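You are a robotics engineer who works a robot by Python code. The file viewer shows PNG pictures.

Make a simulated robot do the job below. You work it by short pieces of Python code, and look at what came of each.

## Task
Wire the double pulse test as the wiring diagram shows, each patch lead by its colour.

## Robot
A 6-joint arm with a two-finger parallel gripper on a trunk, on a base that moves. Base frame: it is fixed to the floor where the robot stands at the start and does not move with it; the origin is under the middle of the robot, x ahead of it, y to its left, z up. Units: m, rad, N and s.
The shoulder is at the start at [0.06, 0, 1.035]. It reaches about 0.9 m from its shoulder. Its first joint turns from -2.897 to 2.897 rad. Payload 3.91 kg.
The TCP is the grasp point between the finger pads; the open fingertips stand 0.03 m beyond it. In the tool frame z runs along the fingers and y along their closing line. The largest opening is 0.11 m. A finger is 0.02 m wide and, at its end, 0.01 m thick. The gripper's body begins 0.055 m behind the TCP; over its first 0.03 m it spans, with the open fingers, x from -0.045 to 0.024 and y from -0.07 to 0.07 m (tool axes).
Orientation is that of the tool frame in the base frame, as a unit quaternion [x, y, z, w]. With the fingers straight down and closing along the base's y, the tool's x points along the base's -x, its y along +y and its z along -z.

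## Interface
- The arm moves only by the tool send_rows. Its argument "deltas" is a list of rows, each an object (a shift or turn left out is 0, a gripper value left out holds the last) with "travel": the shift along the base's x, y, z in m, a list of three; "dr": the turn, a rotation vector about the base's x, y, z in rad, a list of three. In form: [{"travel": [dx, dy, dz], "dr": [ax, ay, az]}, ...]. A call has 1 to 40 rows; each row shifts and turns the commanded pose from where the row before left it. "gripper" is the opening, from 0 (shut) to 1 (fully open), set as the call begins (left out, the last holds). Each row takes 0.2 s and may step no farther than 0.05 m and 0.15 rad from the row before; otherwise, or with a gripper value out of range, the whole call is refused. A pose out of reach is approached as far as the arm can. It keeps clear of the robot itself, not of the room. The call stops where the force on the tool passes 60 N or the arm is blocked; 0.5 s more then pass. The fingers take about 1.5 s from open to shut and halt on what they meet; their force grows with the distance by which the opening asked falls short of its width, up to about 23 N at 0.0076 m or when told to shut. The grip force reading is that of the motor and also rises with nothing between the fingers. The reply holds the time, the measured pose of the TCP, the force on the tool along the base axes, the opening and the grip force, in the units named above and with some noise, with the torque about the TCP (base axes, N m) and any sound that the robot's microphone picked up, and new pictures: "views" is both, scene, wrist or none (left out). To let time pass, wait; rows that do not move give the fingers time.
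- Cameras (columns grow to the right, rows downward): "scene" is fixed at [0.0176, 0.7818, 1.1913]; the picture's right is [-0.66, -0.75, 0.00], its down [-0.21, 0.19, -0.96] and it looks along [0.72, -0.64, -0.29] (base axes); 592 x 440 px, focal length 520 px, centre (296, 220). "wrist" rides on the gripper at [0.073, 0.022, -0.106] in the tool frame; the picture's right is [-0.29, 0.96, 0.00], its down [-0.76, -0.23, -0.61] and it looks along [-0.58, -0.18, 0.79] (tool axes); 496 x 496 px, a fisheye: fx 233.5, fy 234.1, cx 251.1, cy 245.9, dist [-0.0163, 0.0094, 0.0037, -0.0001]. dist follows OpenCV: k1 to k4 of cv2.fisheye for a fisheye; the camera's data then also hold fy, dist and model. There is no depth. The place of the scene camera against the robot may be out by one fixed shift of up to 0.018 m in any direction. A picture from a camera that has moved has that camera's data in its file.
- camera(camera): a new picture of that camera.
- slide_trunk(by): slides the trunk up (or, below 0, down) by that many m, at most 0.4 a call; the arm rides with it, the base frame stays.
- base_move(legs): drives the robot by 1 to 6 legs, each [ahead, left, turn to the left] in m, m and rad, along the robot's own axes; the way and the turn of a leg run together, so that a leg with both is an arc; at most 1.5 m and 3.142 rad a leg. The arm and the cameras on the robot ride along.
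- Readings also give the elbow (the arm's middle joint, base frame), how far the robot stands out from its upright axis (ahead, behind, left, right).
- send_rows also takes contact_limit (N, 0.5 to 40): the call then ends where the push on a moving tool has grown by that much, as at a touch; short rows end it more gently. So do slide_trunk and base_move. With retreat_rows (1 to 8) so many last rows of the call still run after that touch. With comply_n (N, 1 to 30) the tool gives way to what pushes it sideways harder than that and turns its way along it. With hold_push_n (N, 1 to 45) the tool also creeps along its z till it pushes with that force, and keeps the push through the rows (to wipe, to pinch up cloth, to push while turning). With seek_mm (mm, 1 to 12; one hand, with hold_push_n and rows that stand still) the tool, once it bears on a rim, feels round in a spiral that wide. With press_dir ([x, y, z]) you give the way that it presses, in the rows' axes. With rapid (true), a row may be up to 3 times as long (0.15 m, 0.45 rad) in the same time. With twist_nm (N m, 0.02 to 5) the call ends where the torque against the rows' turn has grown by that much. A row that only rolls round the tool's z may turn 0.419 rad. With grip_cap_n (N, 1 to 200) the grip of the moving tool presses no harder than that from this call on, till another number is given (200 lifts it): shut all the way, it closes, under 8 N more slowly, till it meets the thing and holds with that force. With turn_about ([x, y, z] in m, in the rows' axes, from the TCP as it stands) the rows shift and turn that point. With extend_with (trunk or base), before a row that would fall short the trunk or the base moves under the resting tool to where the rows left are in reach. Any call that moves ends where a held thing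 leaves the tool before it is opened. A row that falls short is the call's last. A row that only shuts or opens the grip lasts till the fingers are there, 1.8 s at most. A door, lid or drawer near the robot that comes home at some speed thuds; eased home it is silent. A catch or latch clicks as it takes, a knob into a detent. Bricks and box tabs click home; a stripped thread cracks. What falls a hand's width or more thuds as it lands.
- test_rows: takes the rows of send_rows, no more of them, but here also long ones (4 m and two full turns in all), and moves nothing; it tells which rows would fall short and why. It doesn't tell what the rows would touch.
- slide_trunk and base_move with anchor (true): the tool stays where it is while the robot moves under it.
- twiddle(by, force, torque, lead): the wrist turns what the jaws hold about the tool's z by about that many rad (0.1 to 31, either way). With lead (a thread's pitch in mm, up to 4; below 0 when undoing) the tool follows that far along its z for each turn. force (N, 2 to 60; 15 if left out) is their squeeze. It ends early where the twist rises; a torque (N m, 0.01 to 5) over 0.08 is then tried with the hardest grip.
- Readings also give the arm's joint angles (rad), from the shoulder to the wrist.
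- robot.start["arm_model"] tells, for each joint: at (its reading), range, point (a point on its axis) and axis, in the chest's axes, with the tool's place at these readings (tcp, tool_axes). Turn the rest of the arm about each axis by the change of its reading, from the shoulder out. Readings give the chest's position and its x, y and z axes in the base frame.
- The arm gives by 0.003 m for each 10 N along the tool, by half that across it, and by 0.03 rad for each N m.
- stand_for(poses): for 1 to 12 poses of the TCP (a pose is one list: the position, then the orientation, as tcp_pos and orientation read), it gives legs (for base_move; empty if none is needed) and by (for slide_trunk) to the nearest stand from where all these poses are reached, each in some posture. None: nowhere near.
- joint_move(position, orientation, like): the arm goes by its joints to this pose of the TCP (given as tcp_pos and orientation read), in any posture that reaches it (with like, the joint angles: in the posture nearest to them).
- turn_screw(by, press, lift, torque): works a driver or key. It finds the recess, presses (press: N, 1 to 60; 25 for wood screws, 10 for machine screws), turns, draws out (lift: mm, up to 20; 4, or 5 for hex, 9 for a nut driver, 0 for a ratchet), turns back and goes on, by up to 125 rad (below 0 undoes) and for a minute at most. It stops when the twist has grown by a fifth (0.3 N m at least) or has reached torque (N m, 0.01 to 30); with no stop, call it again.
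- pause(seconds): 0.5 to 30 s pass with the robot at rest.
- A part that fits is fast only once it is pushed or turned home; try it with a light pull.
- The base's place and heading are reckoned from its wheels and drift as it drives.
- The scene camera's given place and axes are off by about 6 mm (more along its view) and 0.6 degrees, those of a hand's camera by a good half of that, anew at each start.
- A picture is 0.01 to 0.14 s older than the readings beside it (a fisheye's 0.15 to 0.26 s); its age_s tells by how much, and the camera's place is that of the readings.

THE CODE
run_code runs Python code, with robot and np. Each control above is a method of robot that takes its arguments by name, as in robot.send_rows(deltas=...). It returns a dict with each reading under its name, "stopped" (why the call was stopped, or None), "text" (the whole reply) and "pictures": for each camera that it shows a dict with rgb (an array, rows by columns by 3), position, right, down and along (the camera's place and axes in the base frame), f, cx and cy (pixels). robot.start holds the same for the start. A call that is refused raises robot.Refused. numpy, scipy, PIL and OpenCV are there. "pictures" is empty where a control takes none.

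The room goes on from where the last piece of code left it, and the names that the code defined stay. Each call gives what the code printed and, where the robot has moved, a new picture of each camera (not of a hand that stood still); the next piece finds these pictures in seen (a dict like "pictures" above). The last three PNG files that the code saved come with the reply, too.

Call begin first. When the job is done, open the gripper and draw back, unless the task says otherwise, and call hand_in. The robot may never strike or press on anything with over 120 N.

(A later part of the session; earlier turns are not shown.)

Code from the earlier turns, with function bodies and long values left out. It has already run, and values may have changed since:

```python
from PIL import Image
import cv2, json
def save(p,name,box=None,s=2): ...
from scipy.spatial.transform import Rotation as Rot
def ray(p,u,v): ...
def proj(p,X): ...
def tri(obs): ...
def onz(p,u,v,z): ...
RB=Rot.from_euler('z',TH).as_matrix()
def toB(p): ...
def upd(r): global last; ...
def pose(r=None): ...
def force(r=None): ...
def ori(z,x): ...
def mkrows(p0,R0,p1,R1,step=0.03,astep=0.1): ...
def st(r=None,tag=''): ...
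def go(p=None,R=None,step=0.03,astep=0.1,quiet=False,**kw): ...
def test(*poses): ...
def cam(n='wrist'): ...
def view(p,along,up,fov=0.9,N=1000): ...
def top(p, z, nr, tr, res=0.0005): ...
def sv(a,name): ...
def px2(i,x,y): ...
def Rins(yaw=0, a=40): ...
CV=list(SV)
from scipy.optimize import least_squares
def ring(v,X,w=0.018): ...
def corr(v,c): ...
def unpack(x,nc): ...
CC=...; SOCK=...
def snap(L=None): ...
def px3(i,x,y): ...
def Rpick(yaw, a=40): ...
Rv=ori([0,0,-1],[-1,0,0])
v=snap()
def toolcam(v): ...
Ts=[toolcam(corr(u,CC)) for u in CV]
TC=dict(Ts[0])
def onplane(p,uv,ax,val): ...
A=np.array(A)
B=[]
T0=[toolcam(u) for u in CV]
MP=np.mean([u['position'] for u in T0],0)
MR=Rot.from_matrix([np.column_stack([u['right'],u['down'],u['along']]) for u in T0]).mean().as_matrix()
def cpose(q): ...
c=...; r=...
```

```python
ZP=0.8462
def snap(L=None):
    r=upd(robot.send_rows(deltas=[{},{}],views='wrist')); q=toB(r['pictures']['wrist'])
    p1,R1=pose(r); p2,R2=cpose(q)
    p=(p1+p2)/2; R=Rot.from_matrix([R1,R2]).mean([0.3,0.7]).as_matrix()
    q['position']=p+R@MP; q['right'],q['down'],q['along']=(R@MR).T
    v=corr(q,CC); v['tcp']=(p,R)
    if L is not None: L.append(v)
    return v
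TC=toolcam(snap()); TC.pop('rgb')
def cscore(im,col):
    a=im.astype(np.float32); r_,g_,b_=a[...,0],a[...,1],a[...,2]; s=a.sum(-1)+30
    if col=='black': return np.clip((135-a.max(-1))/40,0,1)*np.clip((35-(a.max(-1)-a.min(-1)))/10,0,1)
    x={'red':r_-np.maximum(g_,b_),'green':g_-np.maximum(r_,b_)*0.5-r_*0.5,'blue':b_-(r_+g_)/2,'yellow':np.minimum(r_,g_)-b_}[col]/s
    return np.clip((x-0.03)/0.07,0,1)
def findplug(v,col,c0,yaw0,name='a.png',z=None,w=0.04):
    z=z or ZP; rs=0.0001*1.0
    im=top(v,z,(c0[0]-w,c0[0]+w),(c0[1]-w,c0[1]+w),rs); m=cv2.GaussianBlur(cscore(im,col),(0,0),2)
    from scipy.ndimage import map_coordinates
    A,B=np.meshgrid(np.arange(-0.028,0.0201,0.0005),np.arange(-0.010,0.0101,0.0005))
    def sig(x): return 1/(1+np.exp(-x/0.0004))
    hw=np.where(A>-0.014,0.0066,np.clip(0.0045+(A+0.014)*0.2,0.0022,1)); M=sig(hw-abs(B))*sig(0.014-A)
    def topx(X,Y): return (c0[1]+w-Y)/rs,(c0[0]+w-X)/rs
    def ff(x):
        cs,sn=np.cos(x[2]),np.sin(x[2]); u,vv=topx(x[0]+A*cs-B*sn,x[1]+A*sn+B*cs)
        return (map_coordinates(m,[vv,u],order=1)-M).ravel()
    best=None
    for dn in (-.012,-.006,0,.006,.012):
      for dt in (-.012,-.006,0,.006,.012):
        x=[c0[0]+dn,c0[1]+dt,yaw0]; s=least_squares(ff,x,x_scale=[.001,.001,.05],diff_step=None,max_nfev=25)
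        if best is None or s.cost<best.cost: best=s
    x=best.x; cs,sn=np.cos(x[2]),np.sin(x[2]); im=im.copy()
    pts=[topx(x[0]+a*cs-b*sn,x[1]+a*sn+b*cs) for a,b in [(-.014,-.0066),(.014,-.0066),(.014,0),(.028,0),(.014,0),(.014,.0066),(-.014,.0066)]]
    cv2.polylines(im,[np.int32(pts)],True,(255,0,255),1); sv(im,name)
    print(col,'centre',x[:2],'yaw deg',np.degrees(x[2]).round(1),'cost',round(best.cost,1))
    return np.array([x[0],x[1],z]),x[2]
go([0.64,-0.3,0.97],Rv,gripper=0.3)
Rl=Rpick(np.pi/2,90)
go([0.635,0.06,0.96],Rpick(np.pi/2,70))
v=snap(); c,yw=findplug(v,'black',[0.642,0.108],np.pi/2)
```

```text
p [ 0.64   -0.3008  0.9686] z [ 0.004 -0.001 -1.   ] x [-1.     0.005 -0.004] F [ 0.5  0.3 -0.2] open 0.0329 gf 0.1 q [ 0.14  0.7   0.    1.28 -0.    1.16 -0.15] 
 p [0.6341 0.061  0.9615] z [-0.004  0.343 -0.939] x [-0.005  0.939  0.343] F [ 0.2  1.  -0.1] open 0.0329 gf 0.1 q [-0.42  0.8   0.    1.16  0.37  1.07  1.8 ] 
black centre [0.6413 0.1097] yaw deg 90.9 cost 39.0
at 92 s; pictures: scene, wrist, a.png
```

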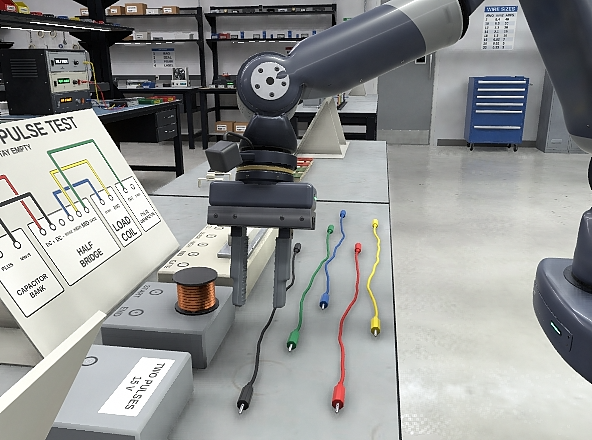

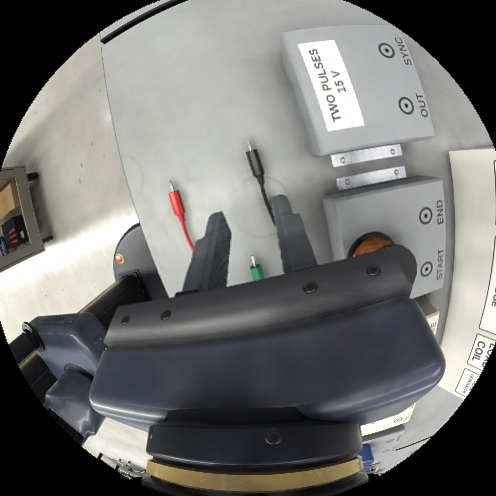

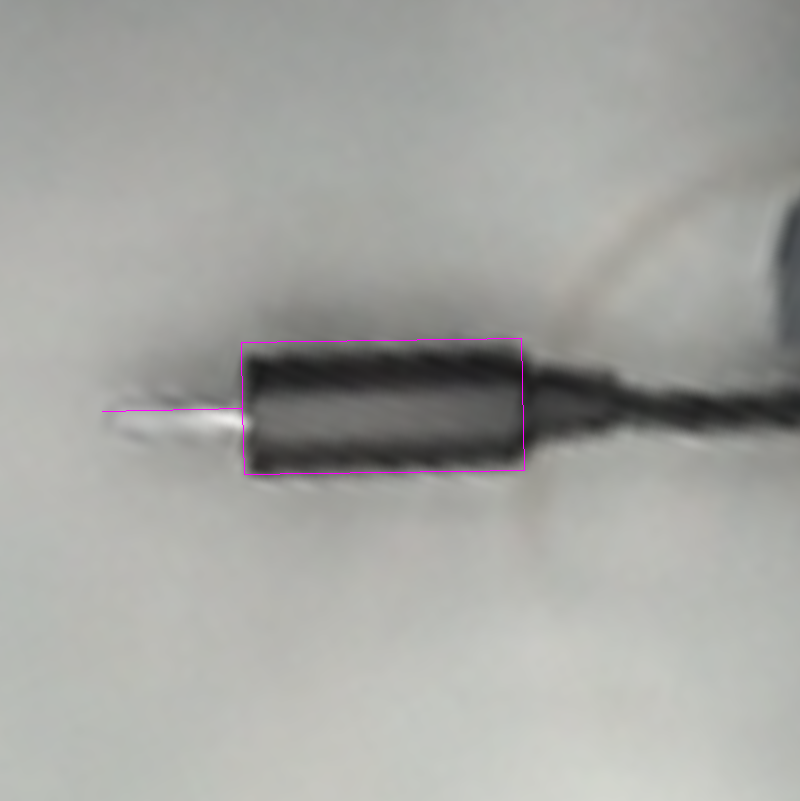

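```python
AL=42
def cscore(im,col):
    a=im.astype(np.float32); r_,g_,b_=a[...,0],a[...,1],a[...,2]; s=a.sum(-1)+30
    if col=='black':
        l=a.mean(-1); bg=cv2.dilate(l,np.ones((1,1))); 
        return np.clip((118-a.max(-1))/25,0,1)*np.clip((35-(a.max(-1)-a.min(-1)))/10,0,1)
    x={'red':r_-np.maximum(g_,b_),'green':g_-np.maximum(r_,b_)*0.5-r_*0.5,'blue':b_-(r_+g_)/2,'yellow':np.minimum(r_,g_)-b_}[col]/s
    return np.clip((x-0.04)/0.08,0,1)
def grasp_pose(c,yw,h=0.001,back=0.005,a=None):
    R=Rpick(yw,a or AL); d=np.array([np.cos(yw),np.sin(yw),0])
    A=np.array([c[0],c[1],0.84+h])-d*back
    return A-R@np.array([-0.01,0,0.03]),R
c=np.array([0.6365,0.1096,ZP]); yw=np.pi/2
p,R=grasp_pose(c,yw,0.03)
go(p+[0,0,0.04],R); go(p,R)
v=snap(); c2,yw2=findplug(v,'black',[0.642,0.108],np.pi/2)
save(cam('scene'),'b.png',(130,180,400,440),4)
```

```text
p [0.636  0.088  0.9387] z [ 0.002  0.743 -0.67 ] x [-0.001  0.67   0.743] F [ 0.3  0.3 -0.4] open 0.0329 gf 0.0 q [-0.32  0.88  0.    1.29  1.03  0.97  1.26] 
 p [0.6364 0.089  0.8955] z [ 0.002  0.743 -0.67 ] x [-0.001  0.67   0.743] F [0.2 0.1 0.1] open 0.0329 gf 0.0 q [-0.32  0.96  0.    1.29  1.08  0.93  1.18] 
black centre [0.6416 0.1096] yaw deg 90.8 cost 214.3
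at 96 s; pictures: scene, wrist, a.png, b.png
```

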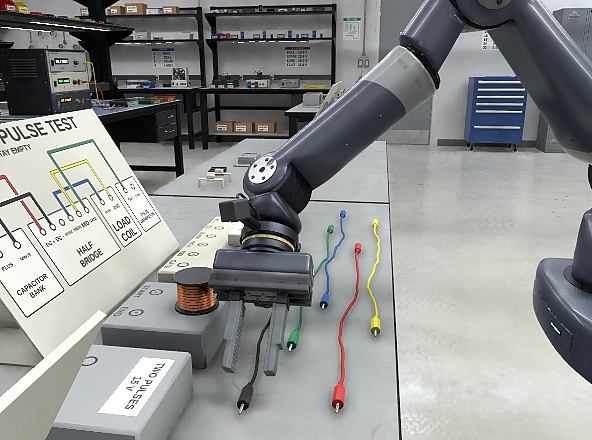

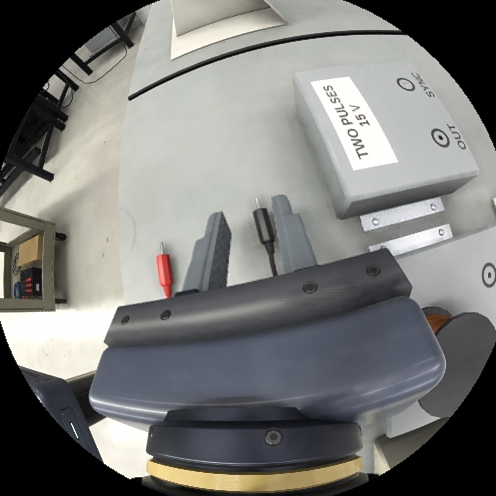

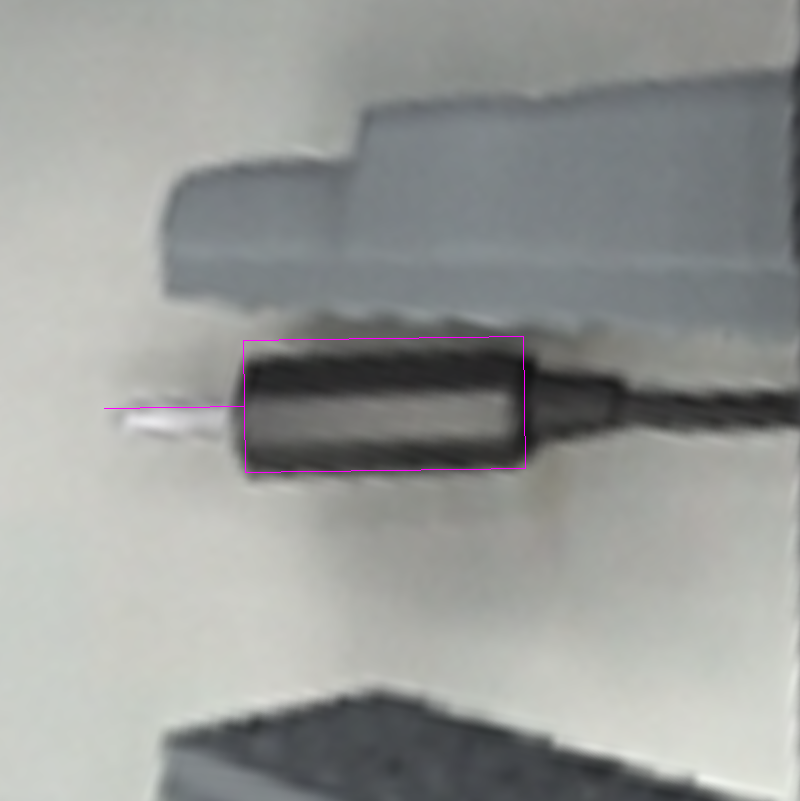

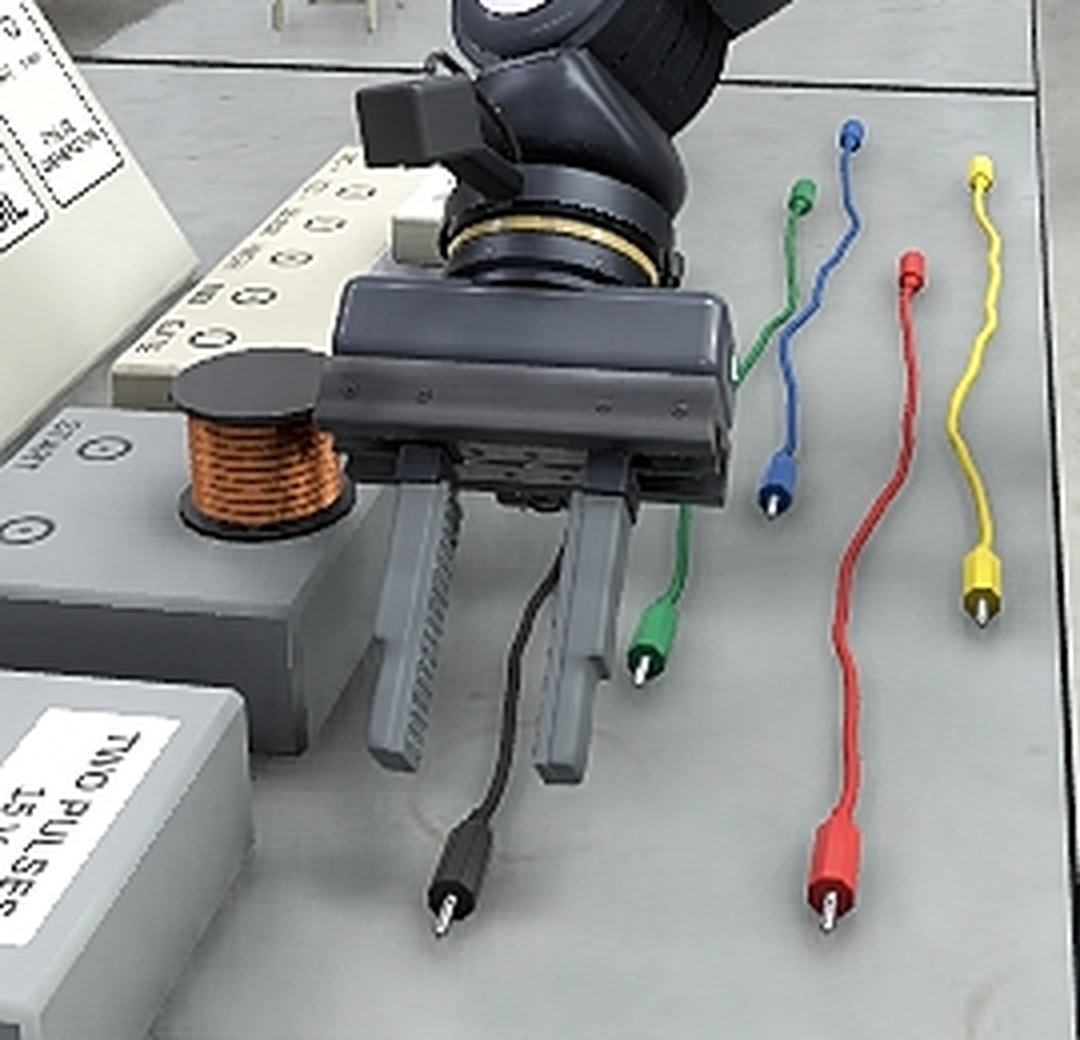

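```python
def rel(d,n=1,extra=0,quiet=False,**kw):
    r=upd(robot.send_rows(deltas=[{'travel':(RB@np.array(d,float)/n).tolist()}]*n+[{}]*extra,**kw))
    if not quiet or r['stopped']: st(r)
    return r
p,R=grasp_pose(c,yw,0.006)
go(p,R,step=0.004,contact_limit=4)
r=rel([0,0,-0.009],12,contact_limit=2.5)
p,R=pose(); print('corner',p+R@np.array([-0.01,0,0.03]))
```

```text
p [0.6368 0.0897 0.8747] z [ 0.002  0.743 -0.67 ] x [-0.001  0.67   0.743] F [-0.1 -0.3 -0.7] open 0.0329 gf 0.0 q [-0.32  1.    0.    1.29  1.1   0.91  1.13] 
 p [0.6362 0.089  0.868 ] z [ 0.002  0.743 -0.67 ] x [-0.001  0.67   0.743] F [0.7 0.4 0.1] open 0.0329 gf 0.0 q [-0.32  1.02  0.    1.29  1.11  0.91  1.12] STOP:stopped in row 12: the force on the tool changed by as much as was asked; the commanded pose now lies on the row's line, as far along as the tool got
corner [0.6363 0.1046 0.8405]
at 100 s; pictures: scene, wrist
```

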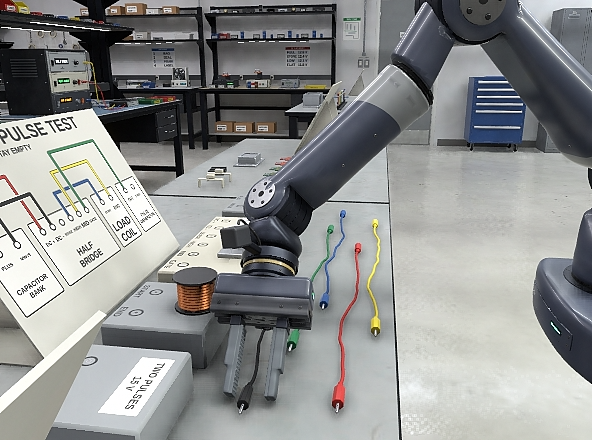

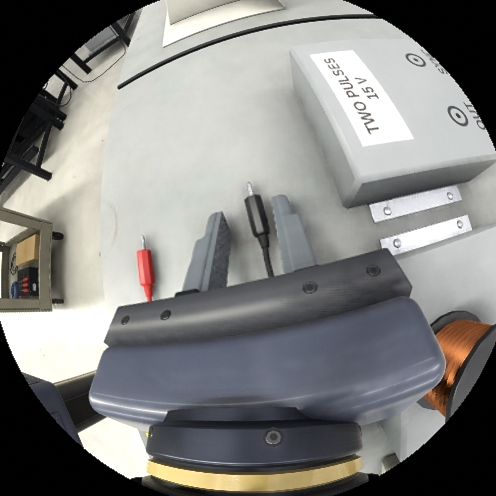

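```python
rel([0.001,0,0.0003],1)
r=rel([0,0,0],1,extra=3,gripper=0.0)
G0=snap(); 
rel([-0.01,0,0.04],5)
G1=snap()
def handview(v,s=8,box=(205,160,295,250)):
    im=Image.fromarray(v['rgb']).crop(box); return np.array(im.resize((im.width*s,im.height*s),Image.BICUBIC))
sv(np.hstack([handview(G0),handview(G1)]),'a.png')
save(cam('scene'),'b.png',(180,280,330,430),7)
```

```text
p [0.6368 0.09   0.8673] z [ 0.     0.742 -0.67 ] x [-0.     0.67   0.742] F [-0.1 -0.9  0.7] open 0.0329 gf 0.0 q [-0.32  1.02  0.    1.28  1.11  0.91  1.12] 
 p [0.6368 0.0903 0.8672] z [ 0.003  0.74  -0.673] x [0.002 0.673 0.74 ] F [ 0.4 -0.3 -0.3] open 0.0109 gf 23.0 q [-0.32  1.02  0.    1.28  1.11  0.91  1.13] 
 p [0.6282 0.0873 0.9075] z [ 0.003  0.74  -0.673] x [0.002 0.673 0.74 ] F [0.4 0.8 0. ] open 0.0109 gf 23.2 q [-0.33  0.92  0.    1.32  1.08  0.93  1.18]
at 105 s; pictures: scene, wrist, a.png, b.png
```

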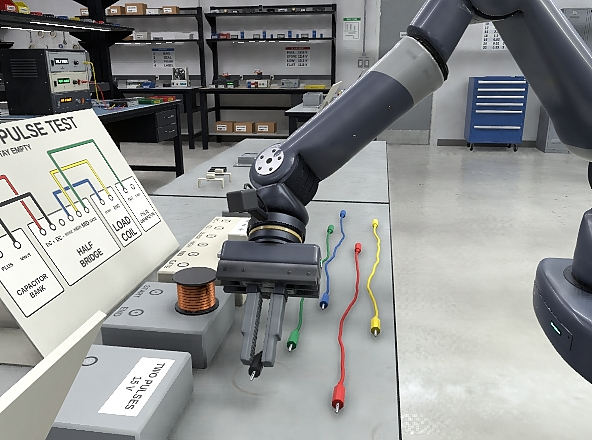

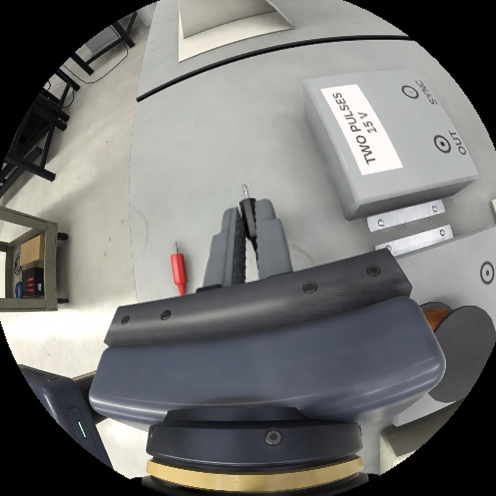

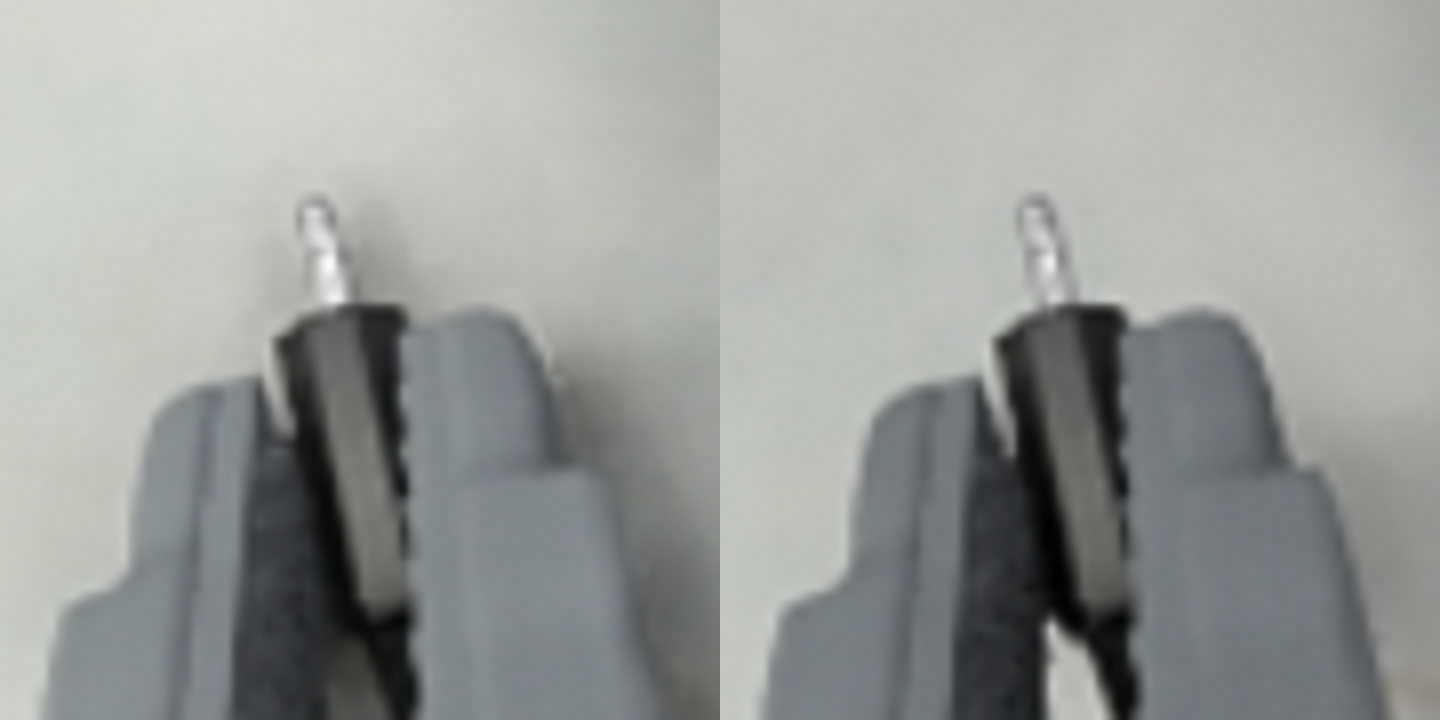

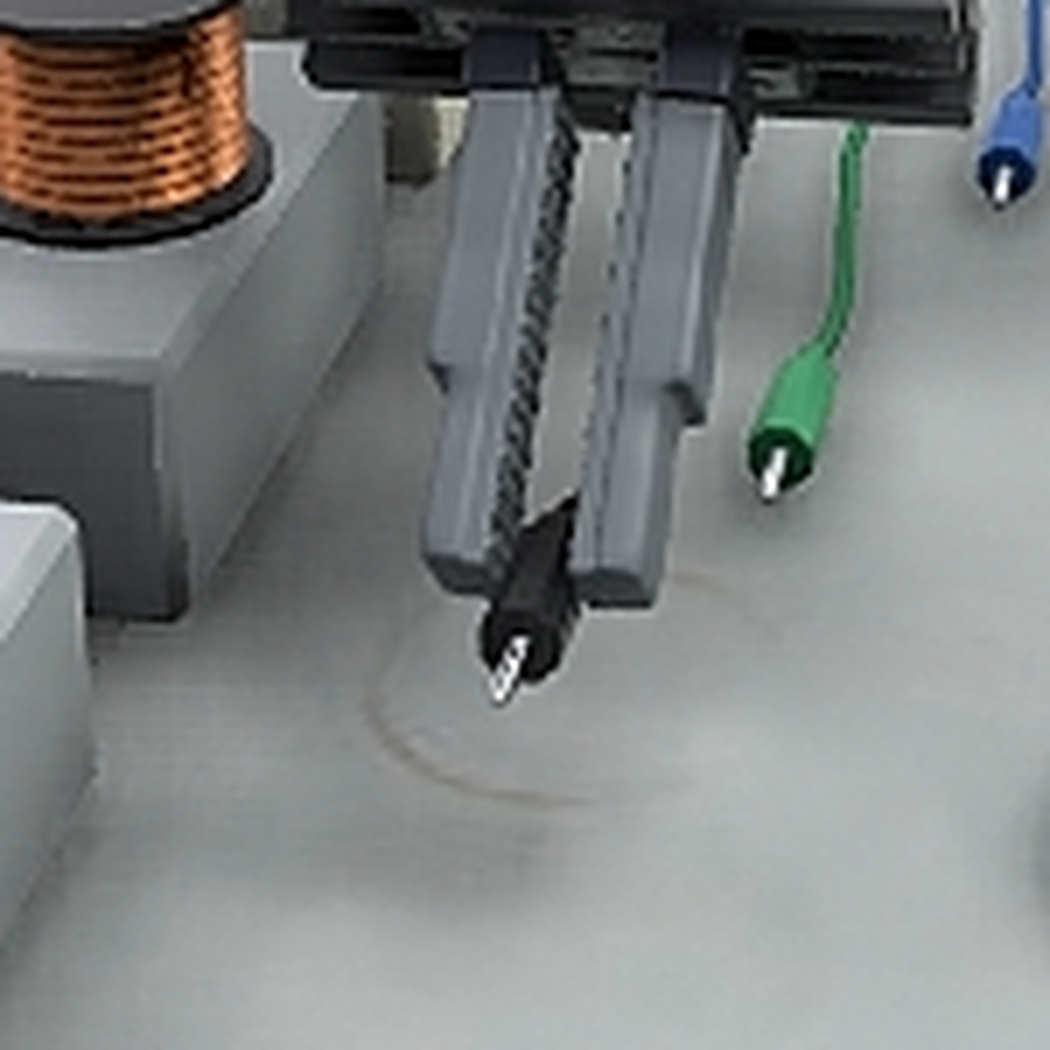

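```python
def tipfrom(G,uv):
    p,R=G['tcp']; X=onz(G,uv[0],uv[1],0.846); return R.T@(X-p), R.T@np.array([0,0,1.])
TIP,upv=tipfrom(G0,(243.8,184.1)); print(TIP,upv, 'tcp',G0['tcp'][0])
Ri=Rins(0,AL)
print(Ri@TIP)
p,R=pose()
go([0.63,0.0,1.0],R,step=0.02)
go([0.66,-0.15,1.03],Rins(-0.8,AL),step=0.02)
save(cam('scene'),'b.png',(100,100,420,400),4)
```

```text
[0.0162 0.0002 0.0492] [ 0.7401  0.0007 -0.6725] tcp [0.6371 0.089  0.8671]
[ 0.0209  0.0002 -0.0474]
 p [0.6294 0.0008 1.0021] z [ 0.     0.74  -0.672] x [0.002 0.672 0.74 ] F [ 0.9  0.3 -1.1] open 0.0109 gf 22.8 q [-0.16  0.72  0.    1.35  0.94  1.14  1.26] 
 p [ 0.661  -0.1492  1.0297] z [ 0.463 -0.477 -0.747] x [-0.522  0.534 -0.665] F [ 0.   0.  -0.8] open 0.0109 gf 23.1 q [-0.39  0.57  0.    1.45 -0.83  0.98  1.61]
at 111 s; pictures: scene, wrist, b.png
```

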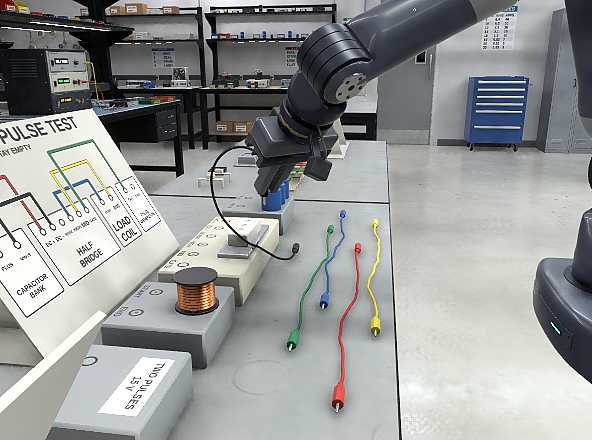

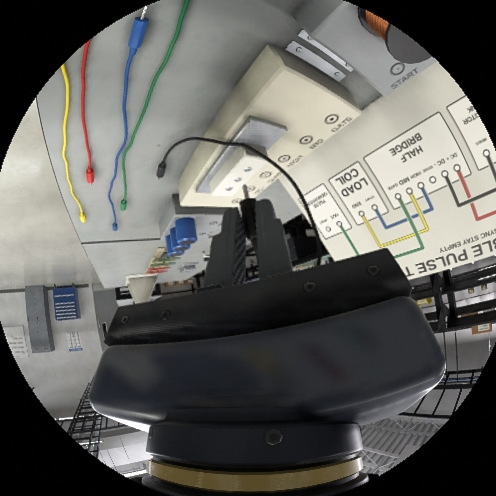

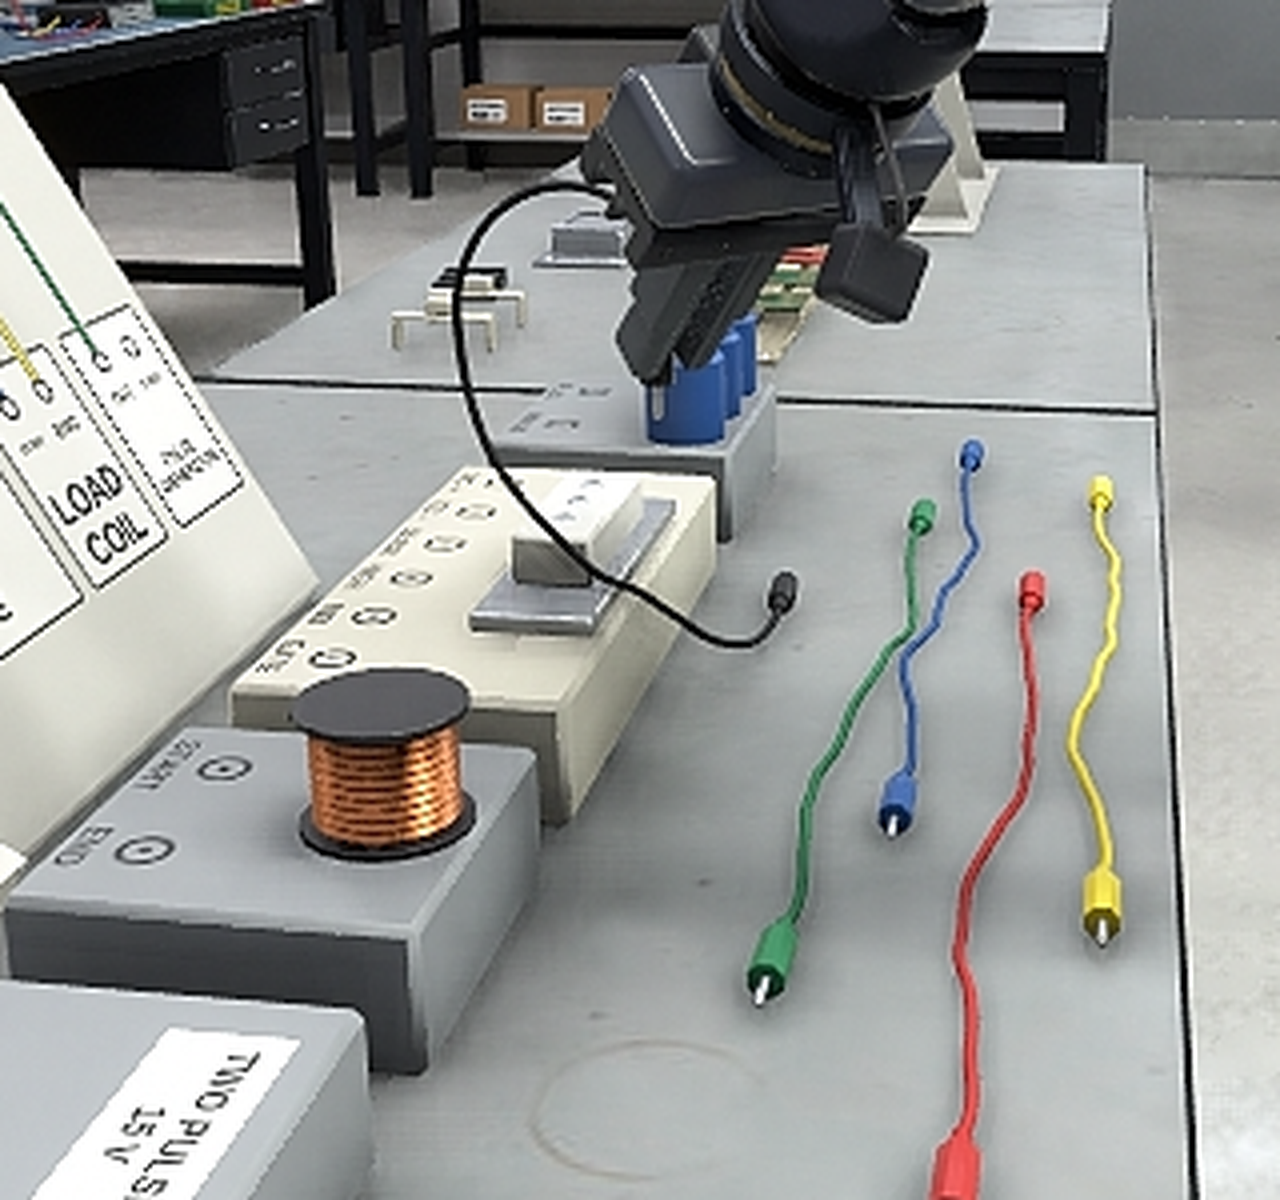

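```python
def ipose(k,h,yaw,off=(0,0)):
    R=Rins(yaw,AL); return SOCK[k]+np.array([off[0],off[1],h])-R@TIP,R
go(*ipose('DC-',0.075,0.35,(-0.03,0)),step=0.02)
go(*ipose('DC-',0.012,0.35),step=0.01)
def mark(v,pts,s=8,box=(195,135,305,245)):
    im=handview(v,s,box).copy()
    for X,col in pts:
        u=(np.array(X) if len(X)==2 else proj(v,X)); u=(u-np.array(box[:2])+0.5)*s
        cv2.drawMarker(im,(int(u[0]),int(u[1])),col,cv2.MARKER_CROSS,10,1)
    return im
v=snap(); p,R=v['tcp']; print('tip',p+R@TIP-SOCK['DC-']); print(ring(v,SOCK['DC-'],0.015))
sv(mark(v,[(p+R@TIP,(255,0,0)),(SOCK['DC-'],(0,255,0))]),'a.png')
save(cam('scene'),'b.png',(130,130,330,300),6)
```

```text
p [ 0.7491 -0.3265  1.0118] z [ 0.629  0.232 -0.742] x [-0.698 -0.251 -0.67 ] F [ 0.3  0.2 -0.7] open 0.0109 gf 23.5 q [ 0.29  0.7   0.    1.3   0.74  0.65 -1.13] 
 p [ 0.779 -0.326  0.949] z [ 0.63   0.224 -0.744] x [-0.699 -0.254 -0.668] F [-0.3 -0.1  0.2] open 0.0109 gf 22.6 q [ 0.27  0.86  0.    1.23  0.8   0.58 -1.22] 
tip [0.0002 0.0004 0.0119]
(array([240.5125, 171.044 ]), np.float32(0.85662544), array([ 0.7989, -0.3194,  0.8902]))
at 117 s; pictures: scene, wrist, a.png, b.png
```

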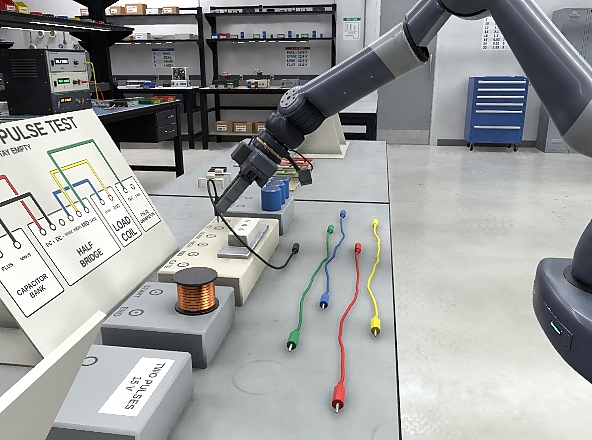

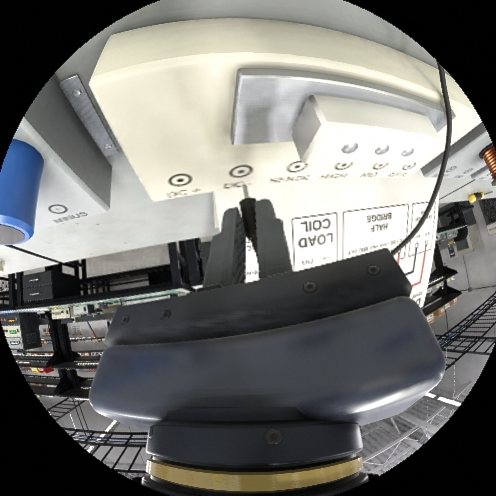

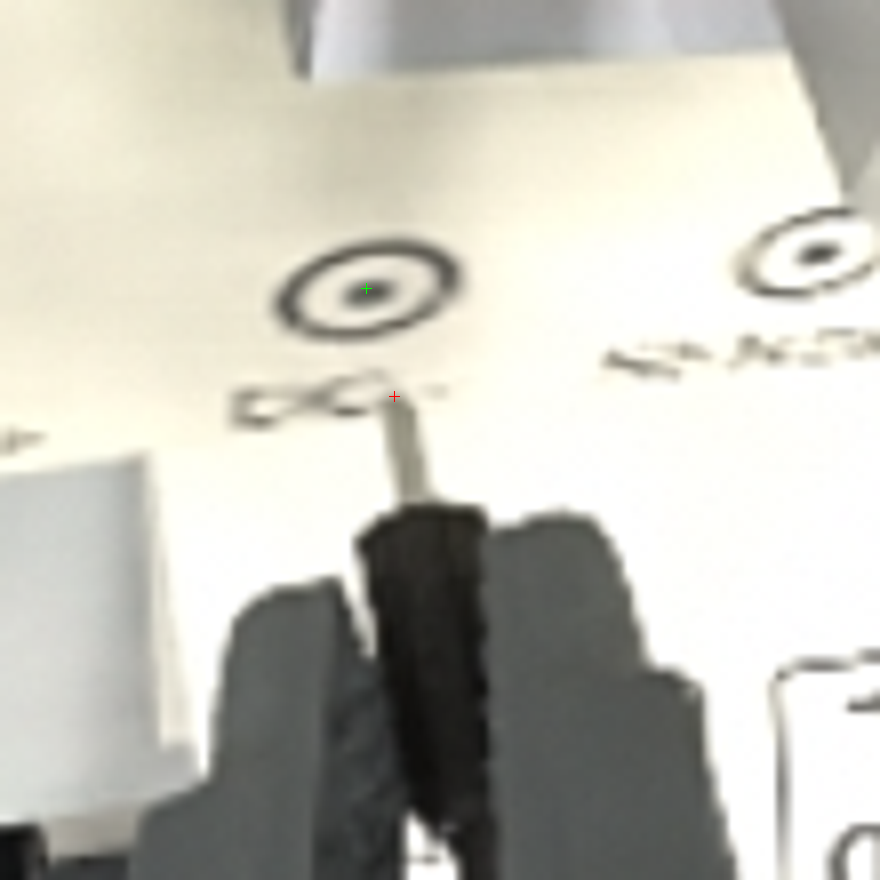

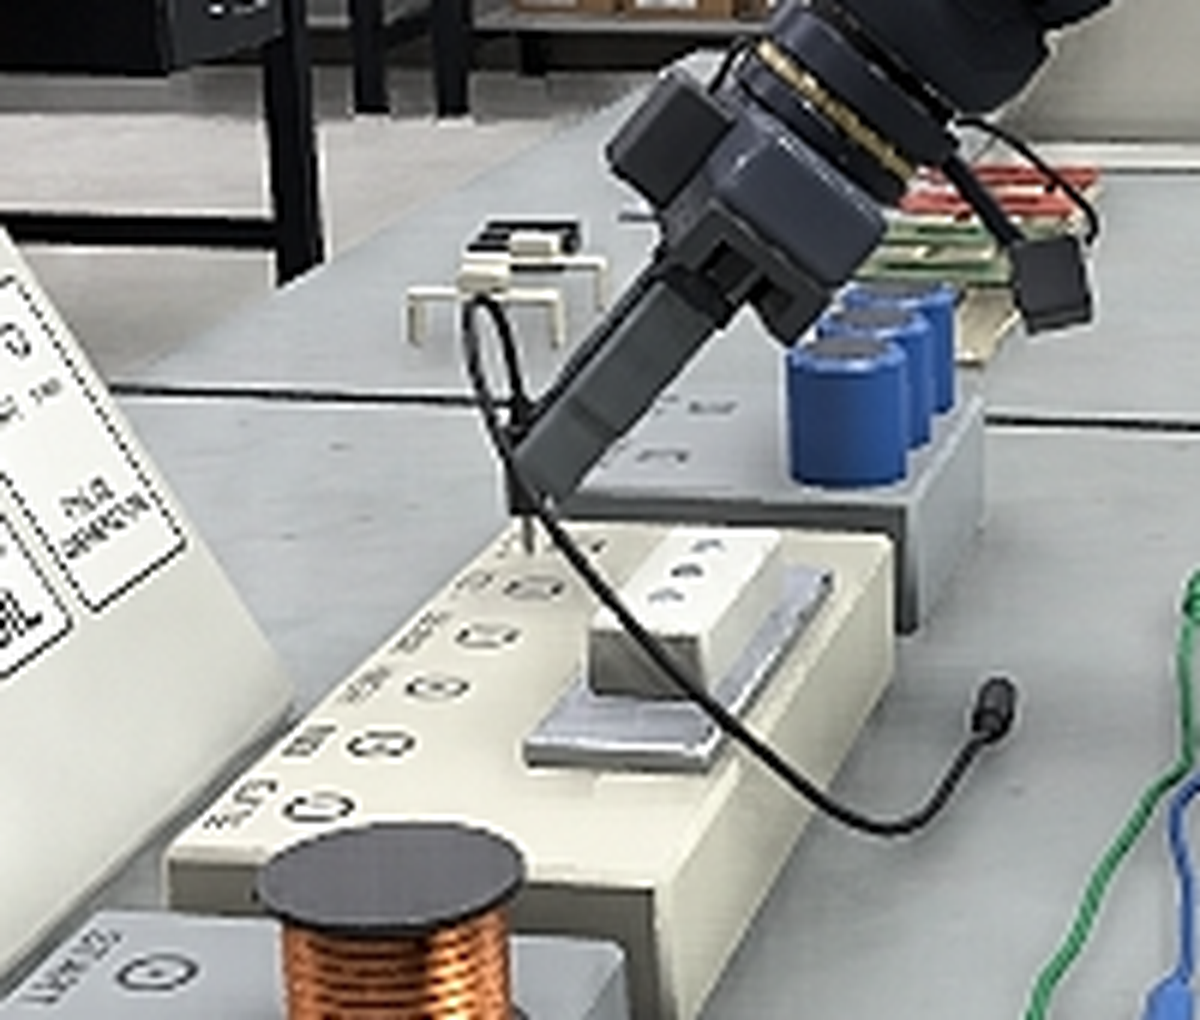

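```python
def tiprel(k):
    p,R=pose(); return p+R@TIP-SOCK[k]
rel([0,0,-0.008],4)
for i in range(5):
    r=rel([0,0,-0.002],3,contact_limit=4,quiet=True); print(tiprel('DC-'),force().round(1))
    if r['stopped']: break
v=snap(); p,R=v['tcp']
sv(mark(v,[(p+R@TIP,(255,0,0)),(SOCK['DC-'],(0,255,0))]),'a.png')
save(cam('scene'),'b.png',(180,180,270,260),10)
```

```text
p [ 0.777  -0.3271  0.9411] z [ 0.63   0.224 -0.744] x [-0.699 -0.254 -0.668] F [-0.3  0.5  0.5] open 0.0109 gf 23.0 q [ 0.27  0.87  0.    1.23  0.83  0.56 -1.24] 
[ 0.0001 -0.0011  0.0006] [ 0.6 -0.5  0.3]
[-0.0001  0.0002 -0.0004] [0.6 1.3 0. ]
[-0.0014  0.     -0.0022] [ 0.3 -1.1  1.6]
[-0.001  -0.0002 -0.0041] [ 0.3 -1.   3.6]
[ 0.      0.0009 -0.0062] [ 0.5 -0.   1.8]
at 123 s; pictures: scene, wrist, a.png, b.png
```

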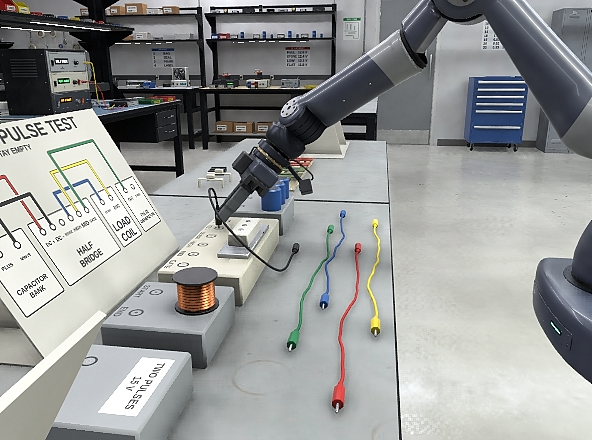

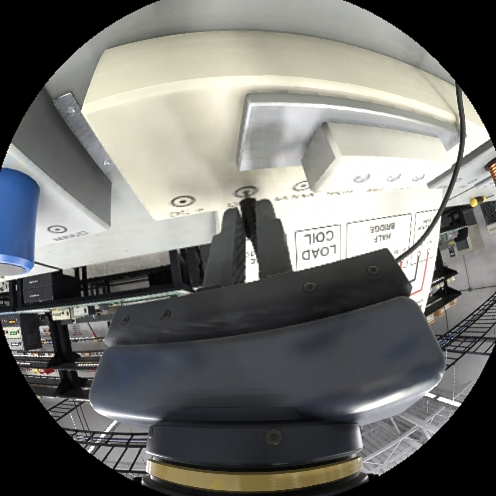

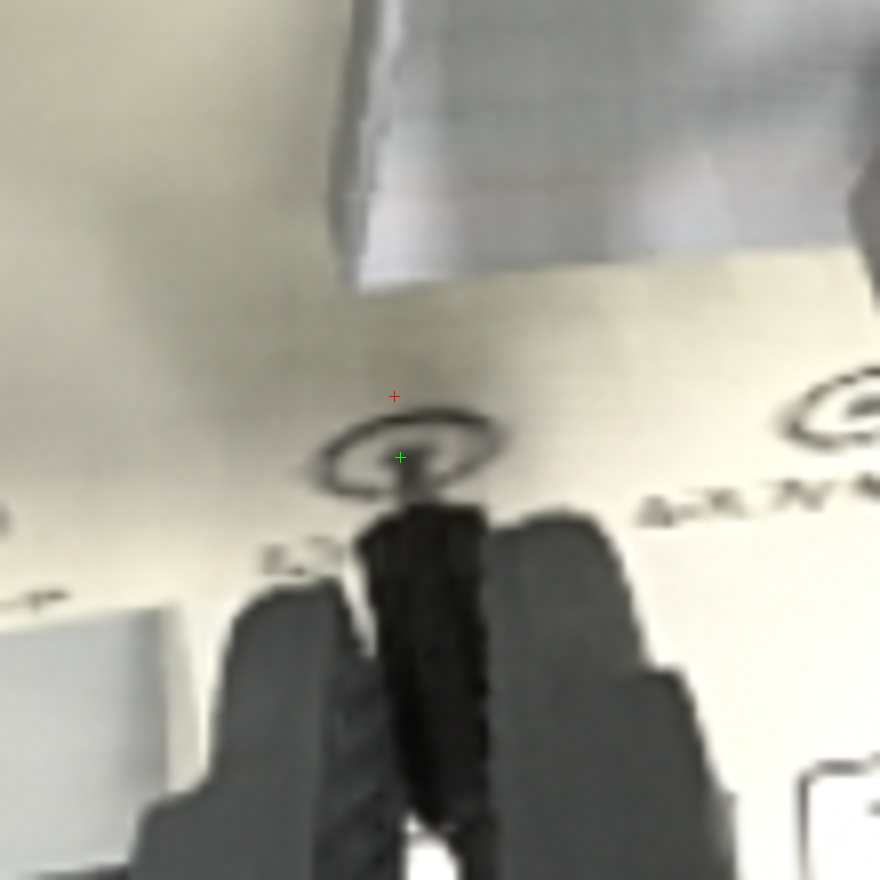

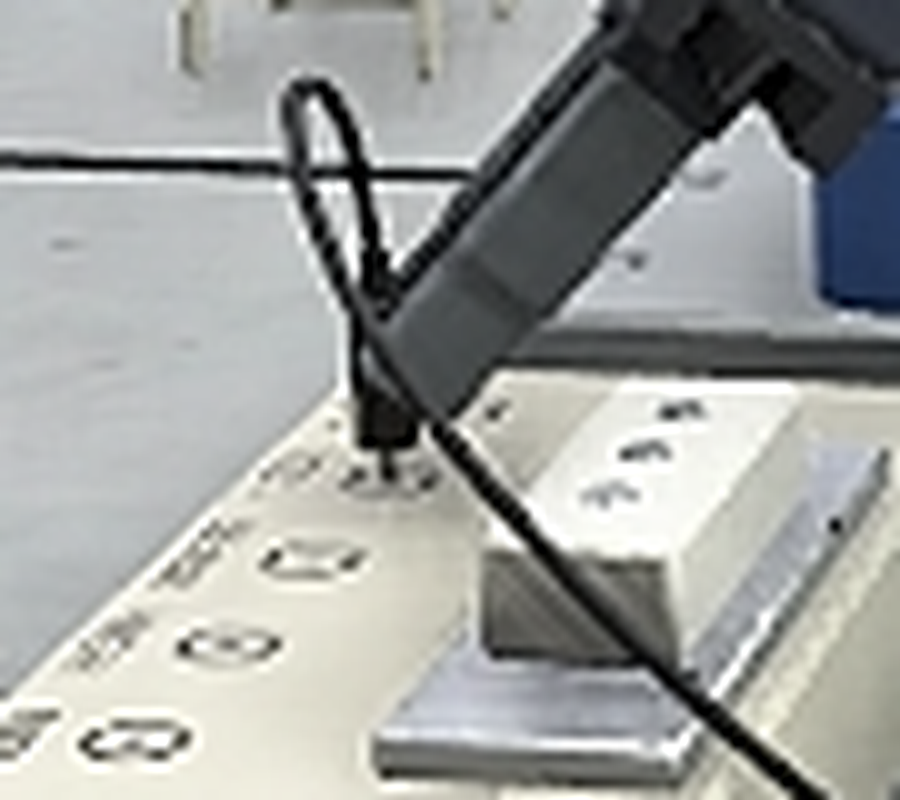

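```python
for i in range(10):
    r=rel([0,0,-0.0012],2,extra=2,quiet=True); print(tiprel('DC-'),force().round(1),[l for l in r['text'].split('\n') if 'sound' in l or 'heard' in l])
    if r['stopped'] or force()[2]>14: break
print(r['text'])
v=snap(); p,R=v['tcp']
sv(mark(v,[(p+R@TIP,(255,0,0)),(SOCK['DC-'],(0,255,0))]),'a.png')
save(cam('scene'),'b.png',(180,180,270,260),10)
```

```text
[-0.0008  0.0003 -0.0057] [ 0.1 -0.5  2.5] []
[-0.0021 -0.0003 -0.007 ] [-1.5 -1.1  5.2] []
[-0.0006  0.0001 -0.0078] [-0.5  0.5  6. ] []
[-0.0005  0.0001 -0.008 ] [-2.3 -0.2  6.6] []
[-0.001  -0.0002 -0.0083] [-1.7  0.4  8.6] []
[-0.0006 -0.0006 -0.0089] [-2.2  1.1 11. ] []
[-0.0006 -0.0005 -0.009 ] [-2.4  0.3 10.9] []
[-0.0011 -0.0002 -0.0097] [-1.   1.  11.7] []
[-0.0019  0.0002 -0.0123] [-1.1  1.   8.4] ['heard: snap']
[-0.0019  0.0006 -0.0136] [-2.7 -0.1 10.9] []
time_s: 132.4
tcp_pos: [0.8071, 0.2395, 0.9238]
orientation: [-0.46, 0.811, 0.177, 0.316]
contact_force: [-2.0, -1.8, 10.9]
mean force: [-2.38, -1.27, 10.25]
torque: [0.15, -0.06, 0.05]
opening: 0.0109
grip_force: 23.3
joint angles: [0.272, 0.904, 0.0, 1.244, 0.892, 0.536, -1.316]
elbow: [0.4915, 0.0189, 1.2854]
joints allow a turn about the tool's z of: [4.189, -1.571]
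trunk travel left (down, up): [-0.475, 0.115]
robot x, y, heading: [0.198, -0.1232, 0.667]
stands out: [0.734, 0.296, 0.296, 0.296]
chest position: [0.1987, -0.1224, 1.0345]
chest axes: [[0.7836, 0.6212, -0.0001], [-0.6212, 0.7836, -0.0002], [0.0, 0.0003, 1.0]]
at 133 s; pictures: scene, wrist, a.png, b.png
```

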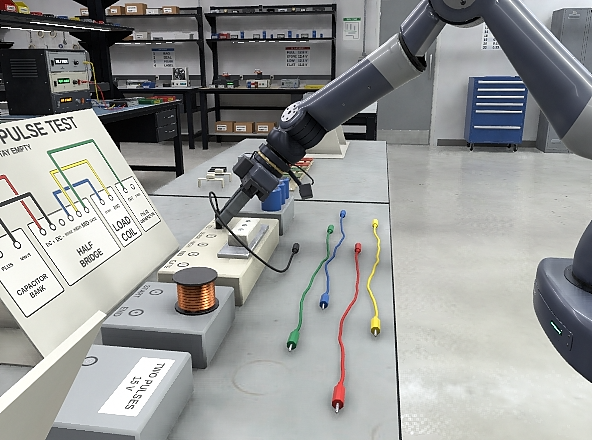

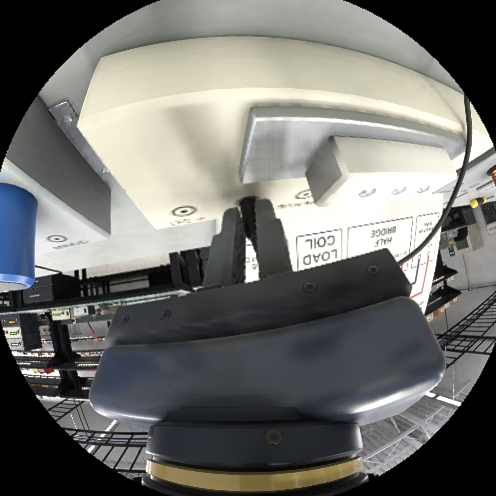

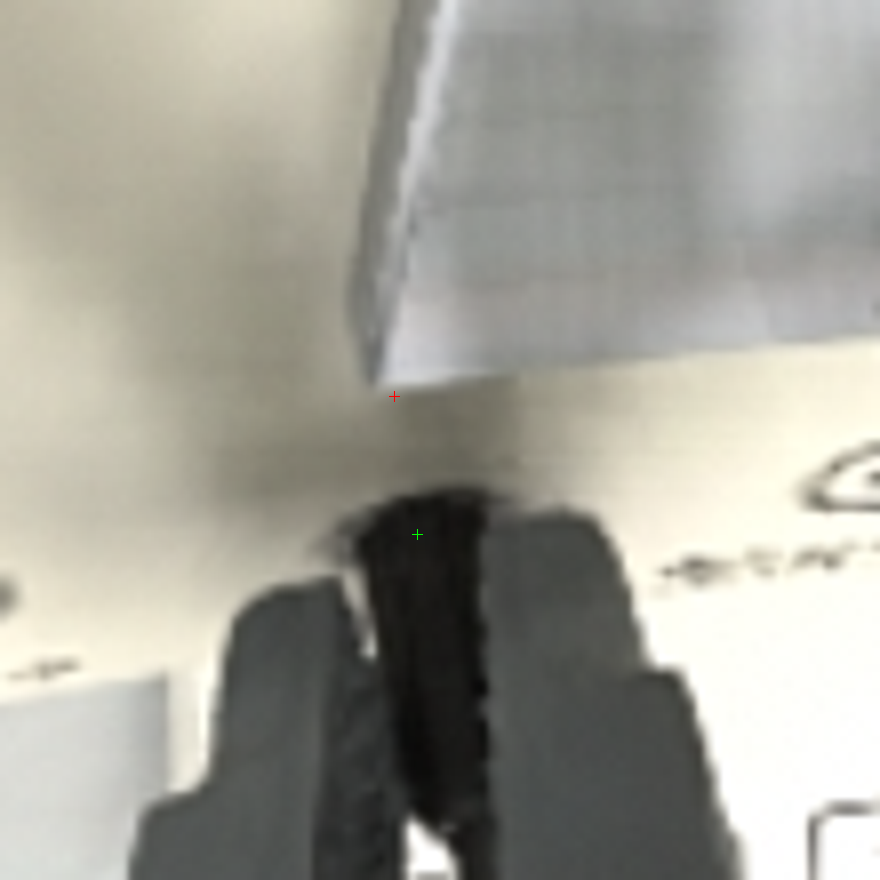

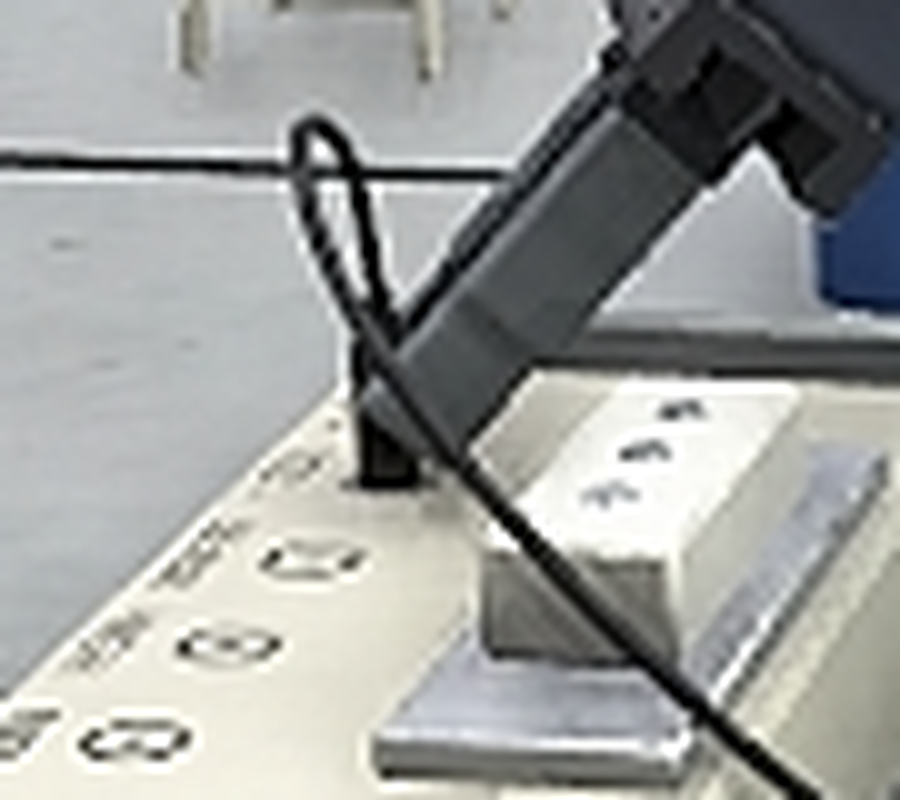

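```python
def heard(r): return [l for l in r['text'].split('\n') if 'heard' in l]
def mf(r): return (RB.T@np.array(r['mean force'])).round(1) if 'mean force' in r else force(r).round(1)
for i in range(2):
    r=rel([0,0,-0.001],2,extra=2,quiet=True); print(tiprel('DC-'),mf(r),heard(r))
for i in range(12):
    r=rel([0,0,0.001],1,extra=3,quiet=True); print(tiprel('DC-'),mf(r),heard(r))
    if mf(r)[2]<-1.2: break
```

```text
[-0.0019  0.0007 -0.0137] [-2.3  0.8 13. ] []
[-0.0017  0.0006 -0.0136] [-3.7  0.7 14.7] []
[-0.0018  0.0006 -0.0137] [-3.1  0.4 12.7] []
[-0.0018  0.0005 -0.0137] [-2.9  0.3 10.8] []
[-0.0017  0.0007 -0.0136] [-2.7  0.2  8.8] []
[-0.0019  0.0006 -0.0137] [0.1 0.6 7. ] []
[-0.0018  0.0006 -0.0136] [-2.1 -0.1  5.6] []
[-0.0018  0.0007 -0.0136] [ 0.2 -0.1  3.6] []
[-0.0018  0.0007 -0.0135] [-1.9 -0.5  2.2] []
[-0.0018  0.0007 -0.0135] [0.  0.1 0. ] []
[-0.002   0.0005 -0.0136] [ 0.3 -0.1 -3.2] []
at 143 s; pictures: scene, wrist
```

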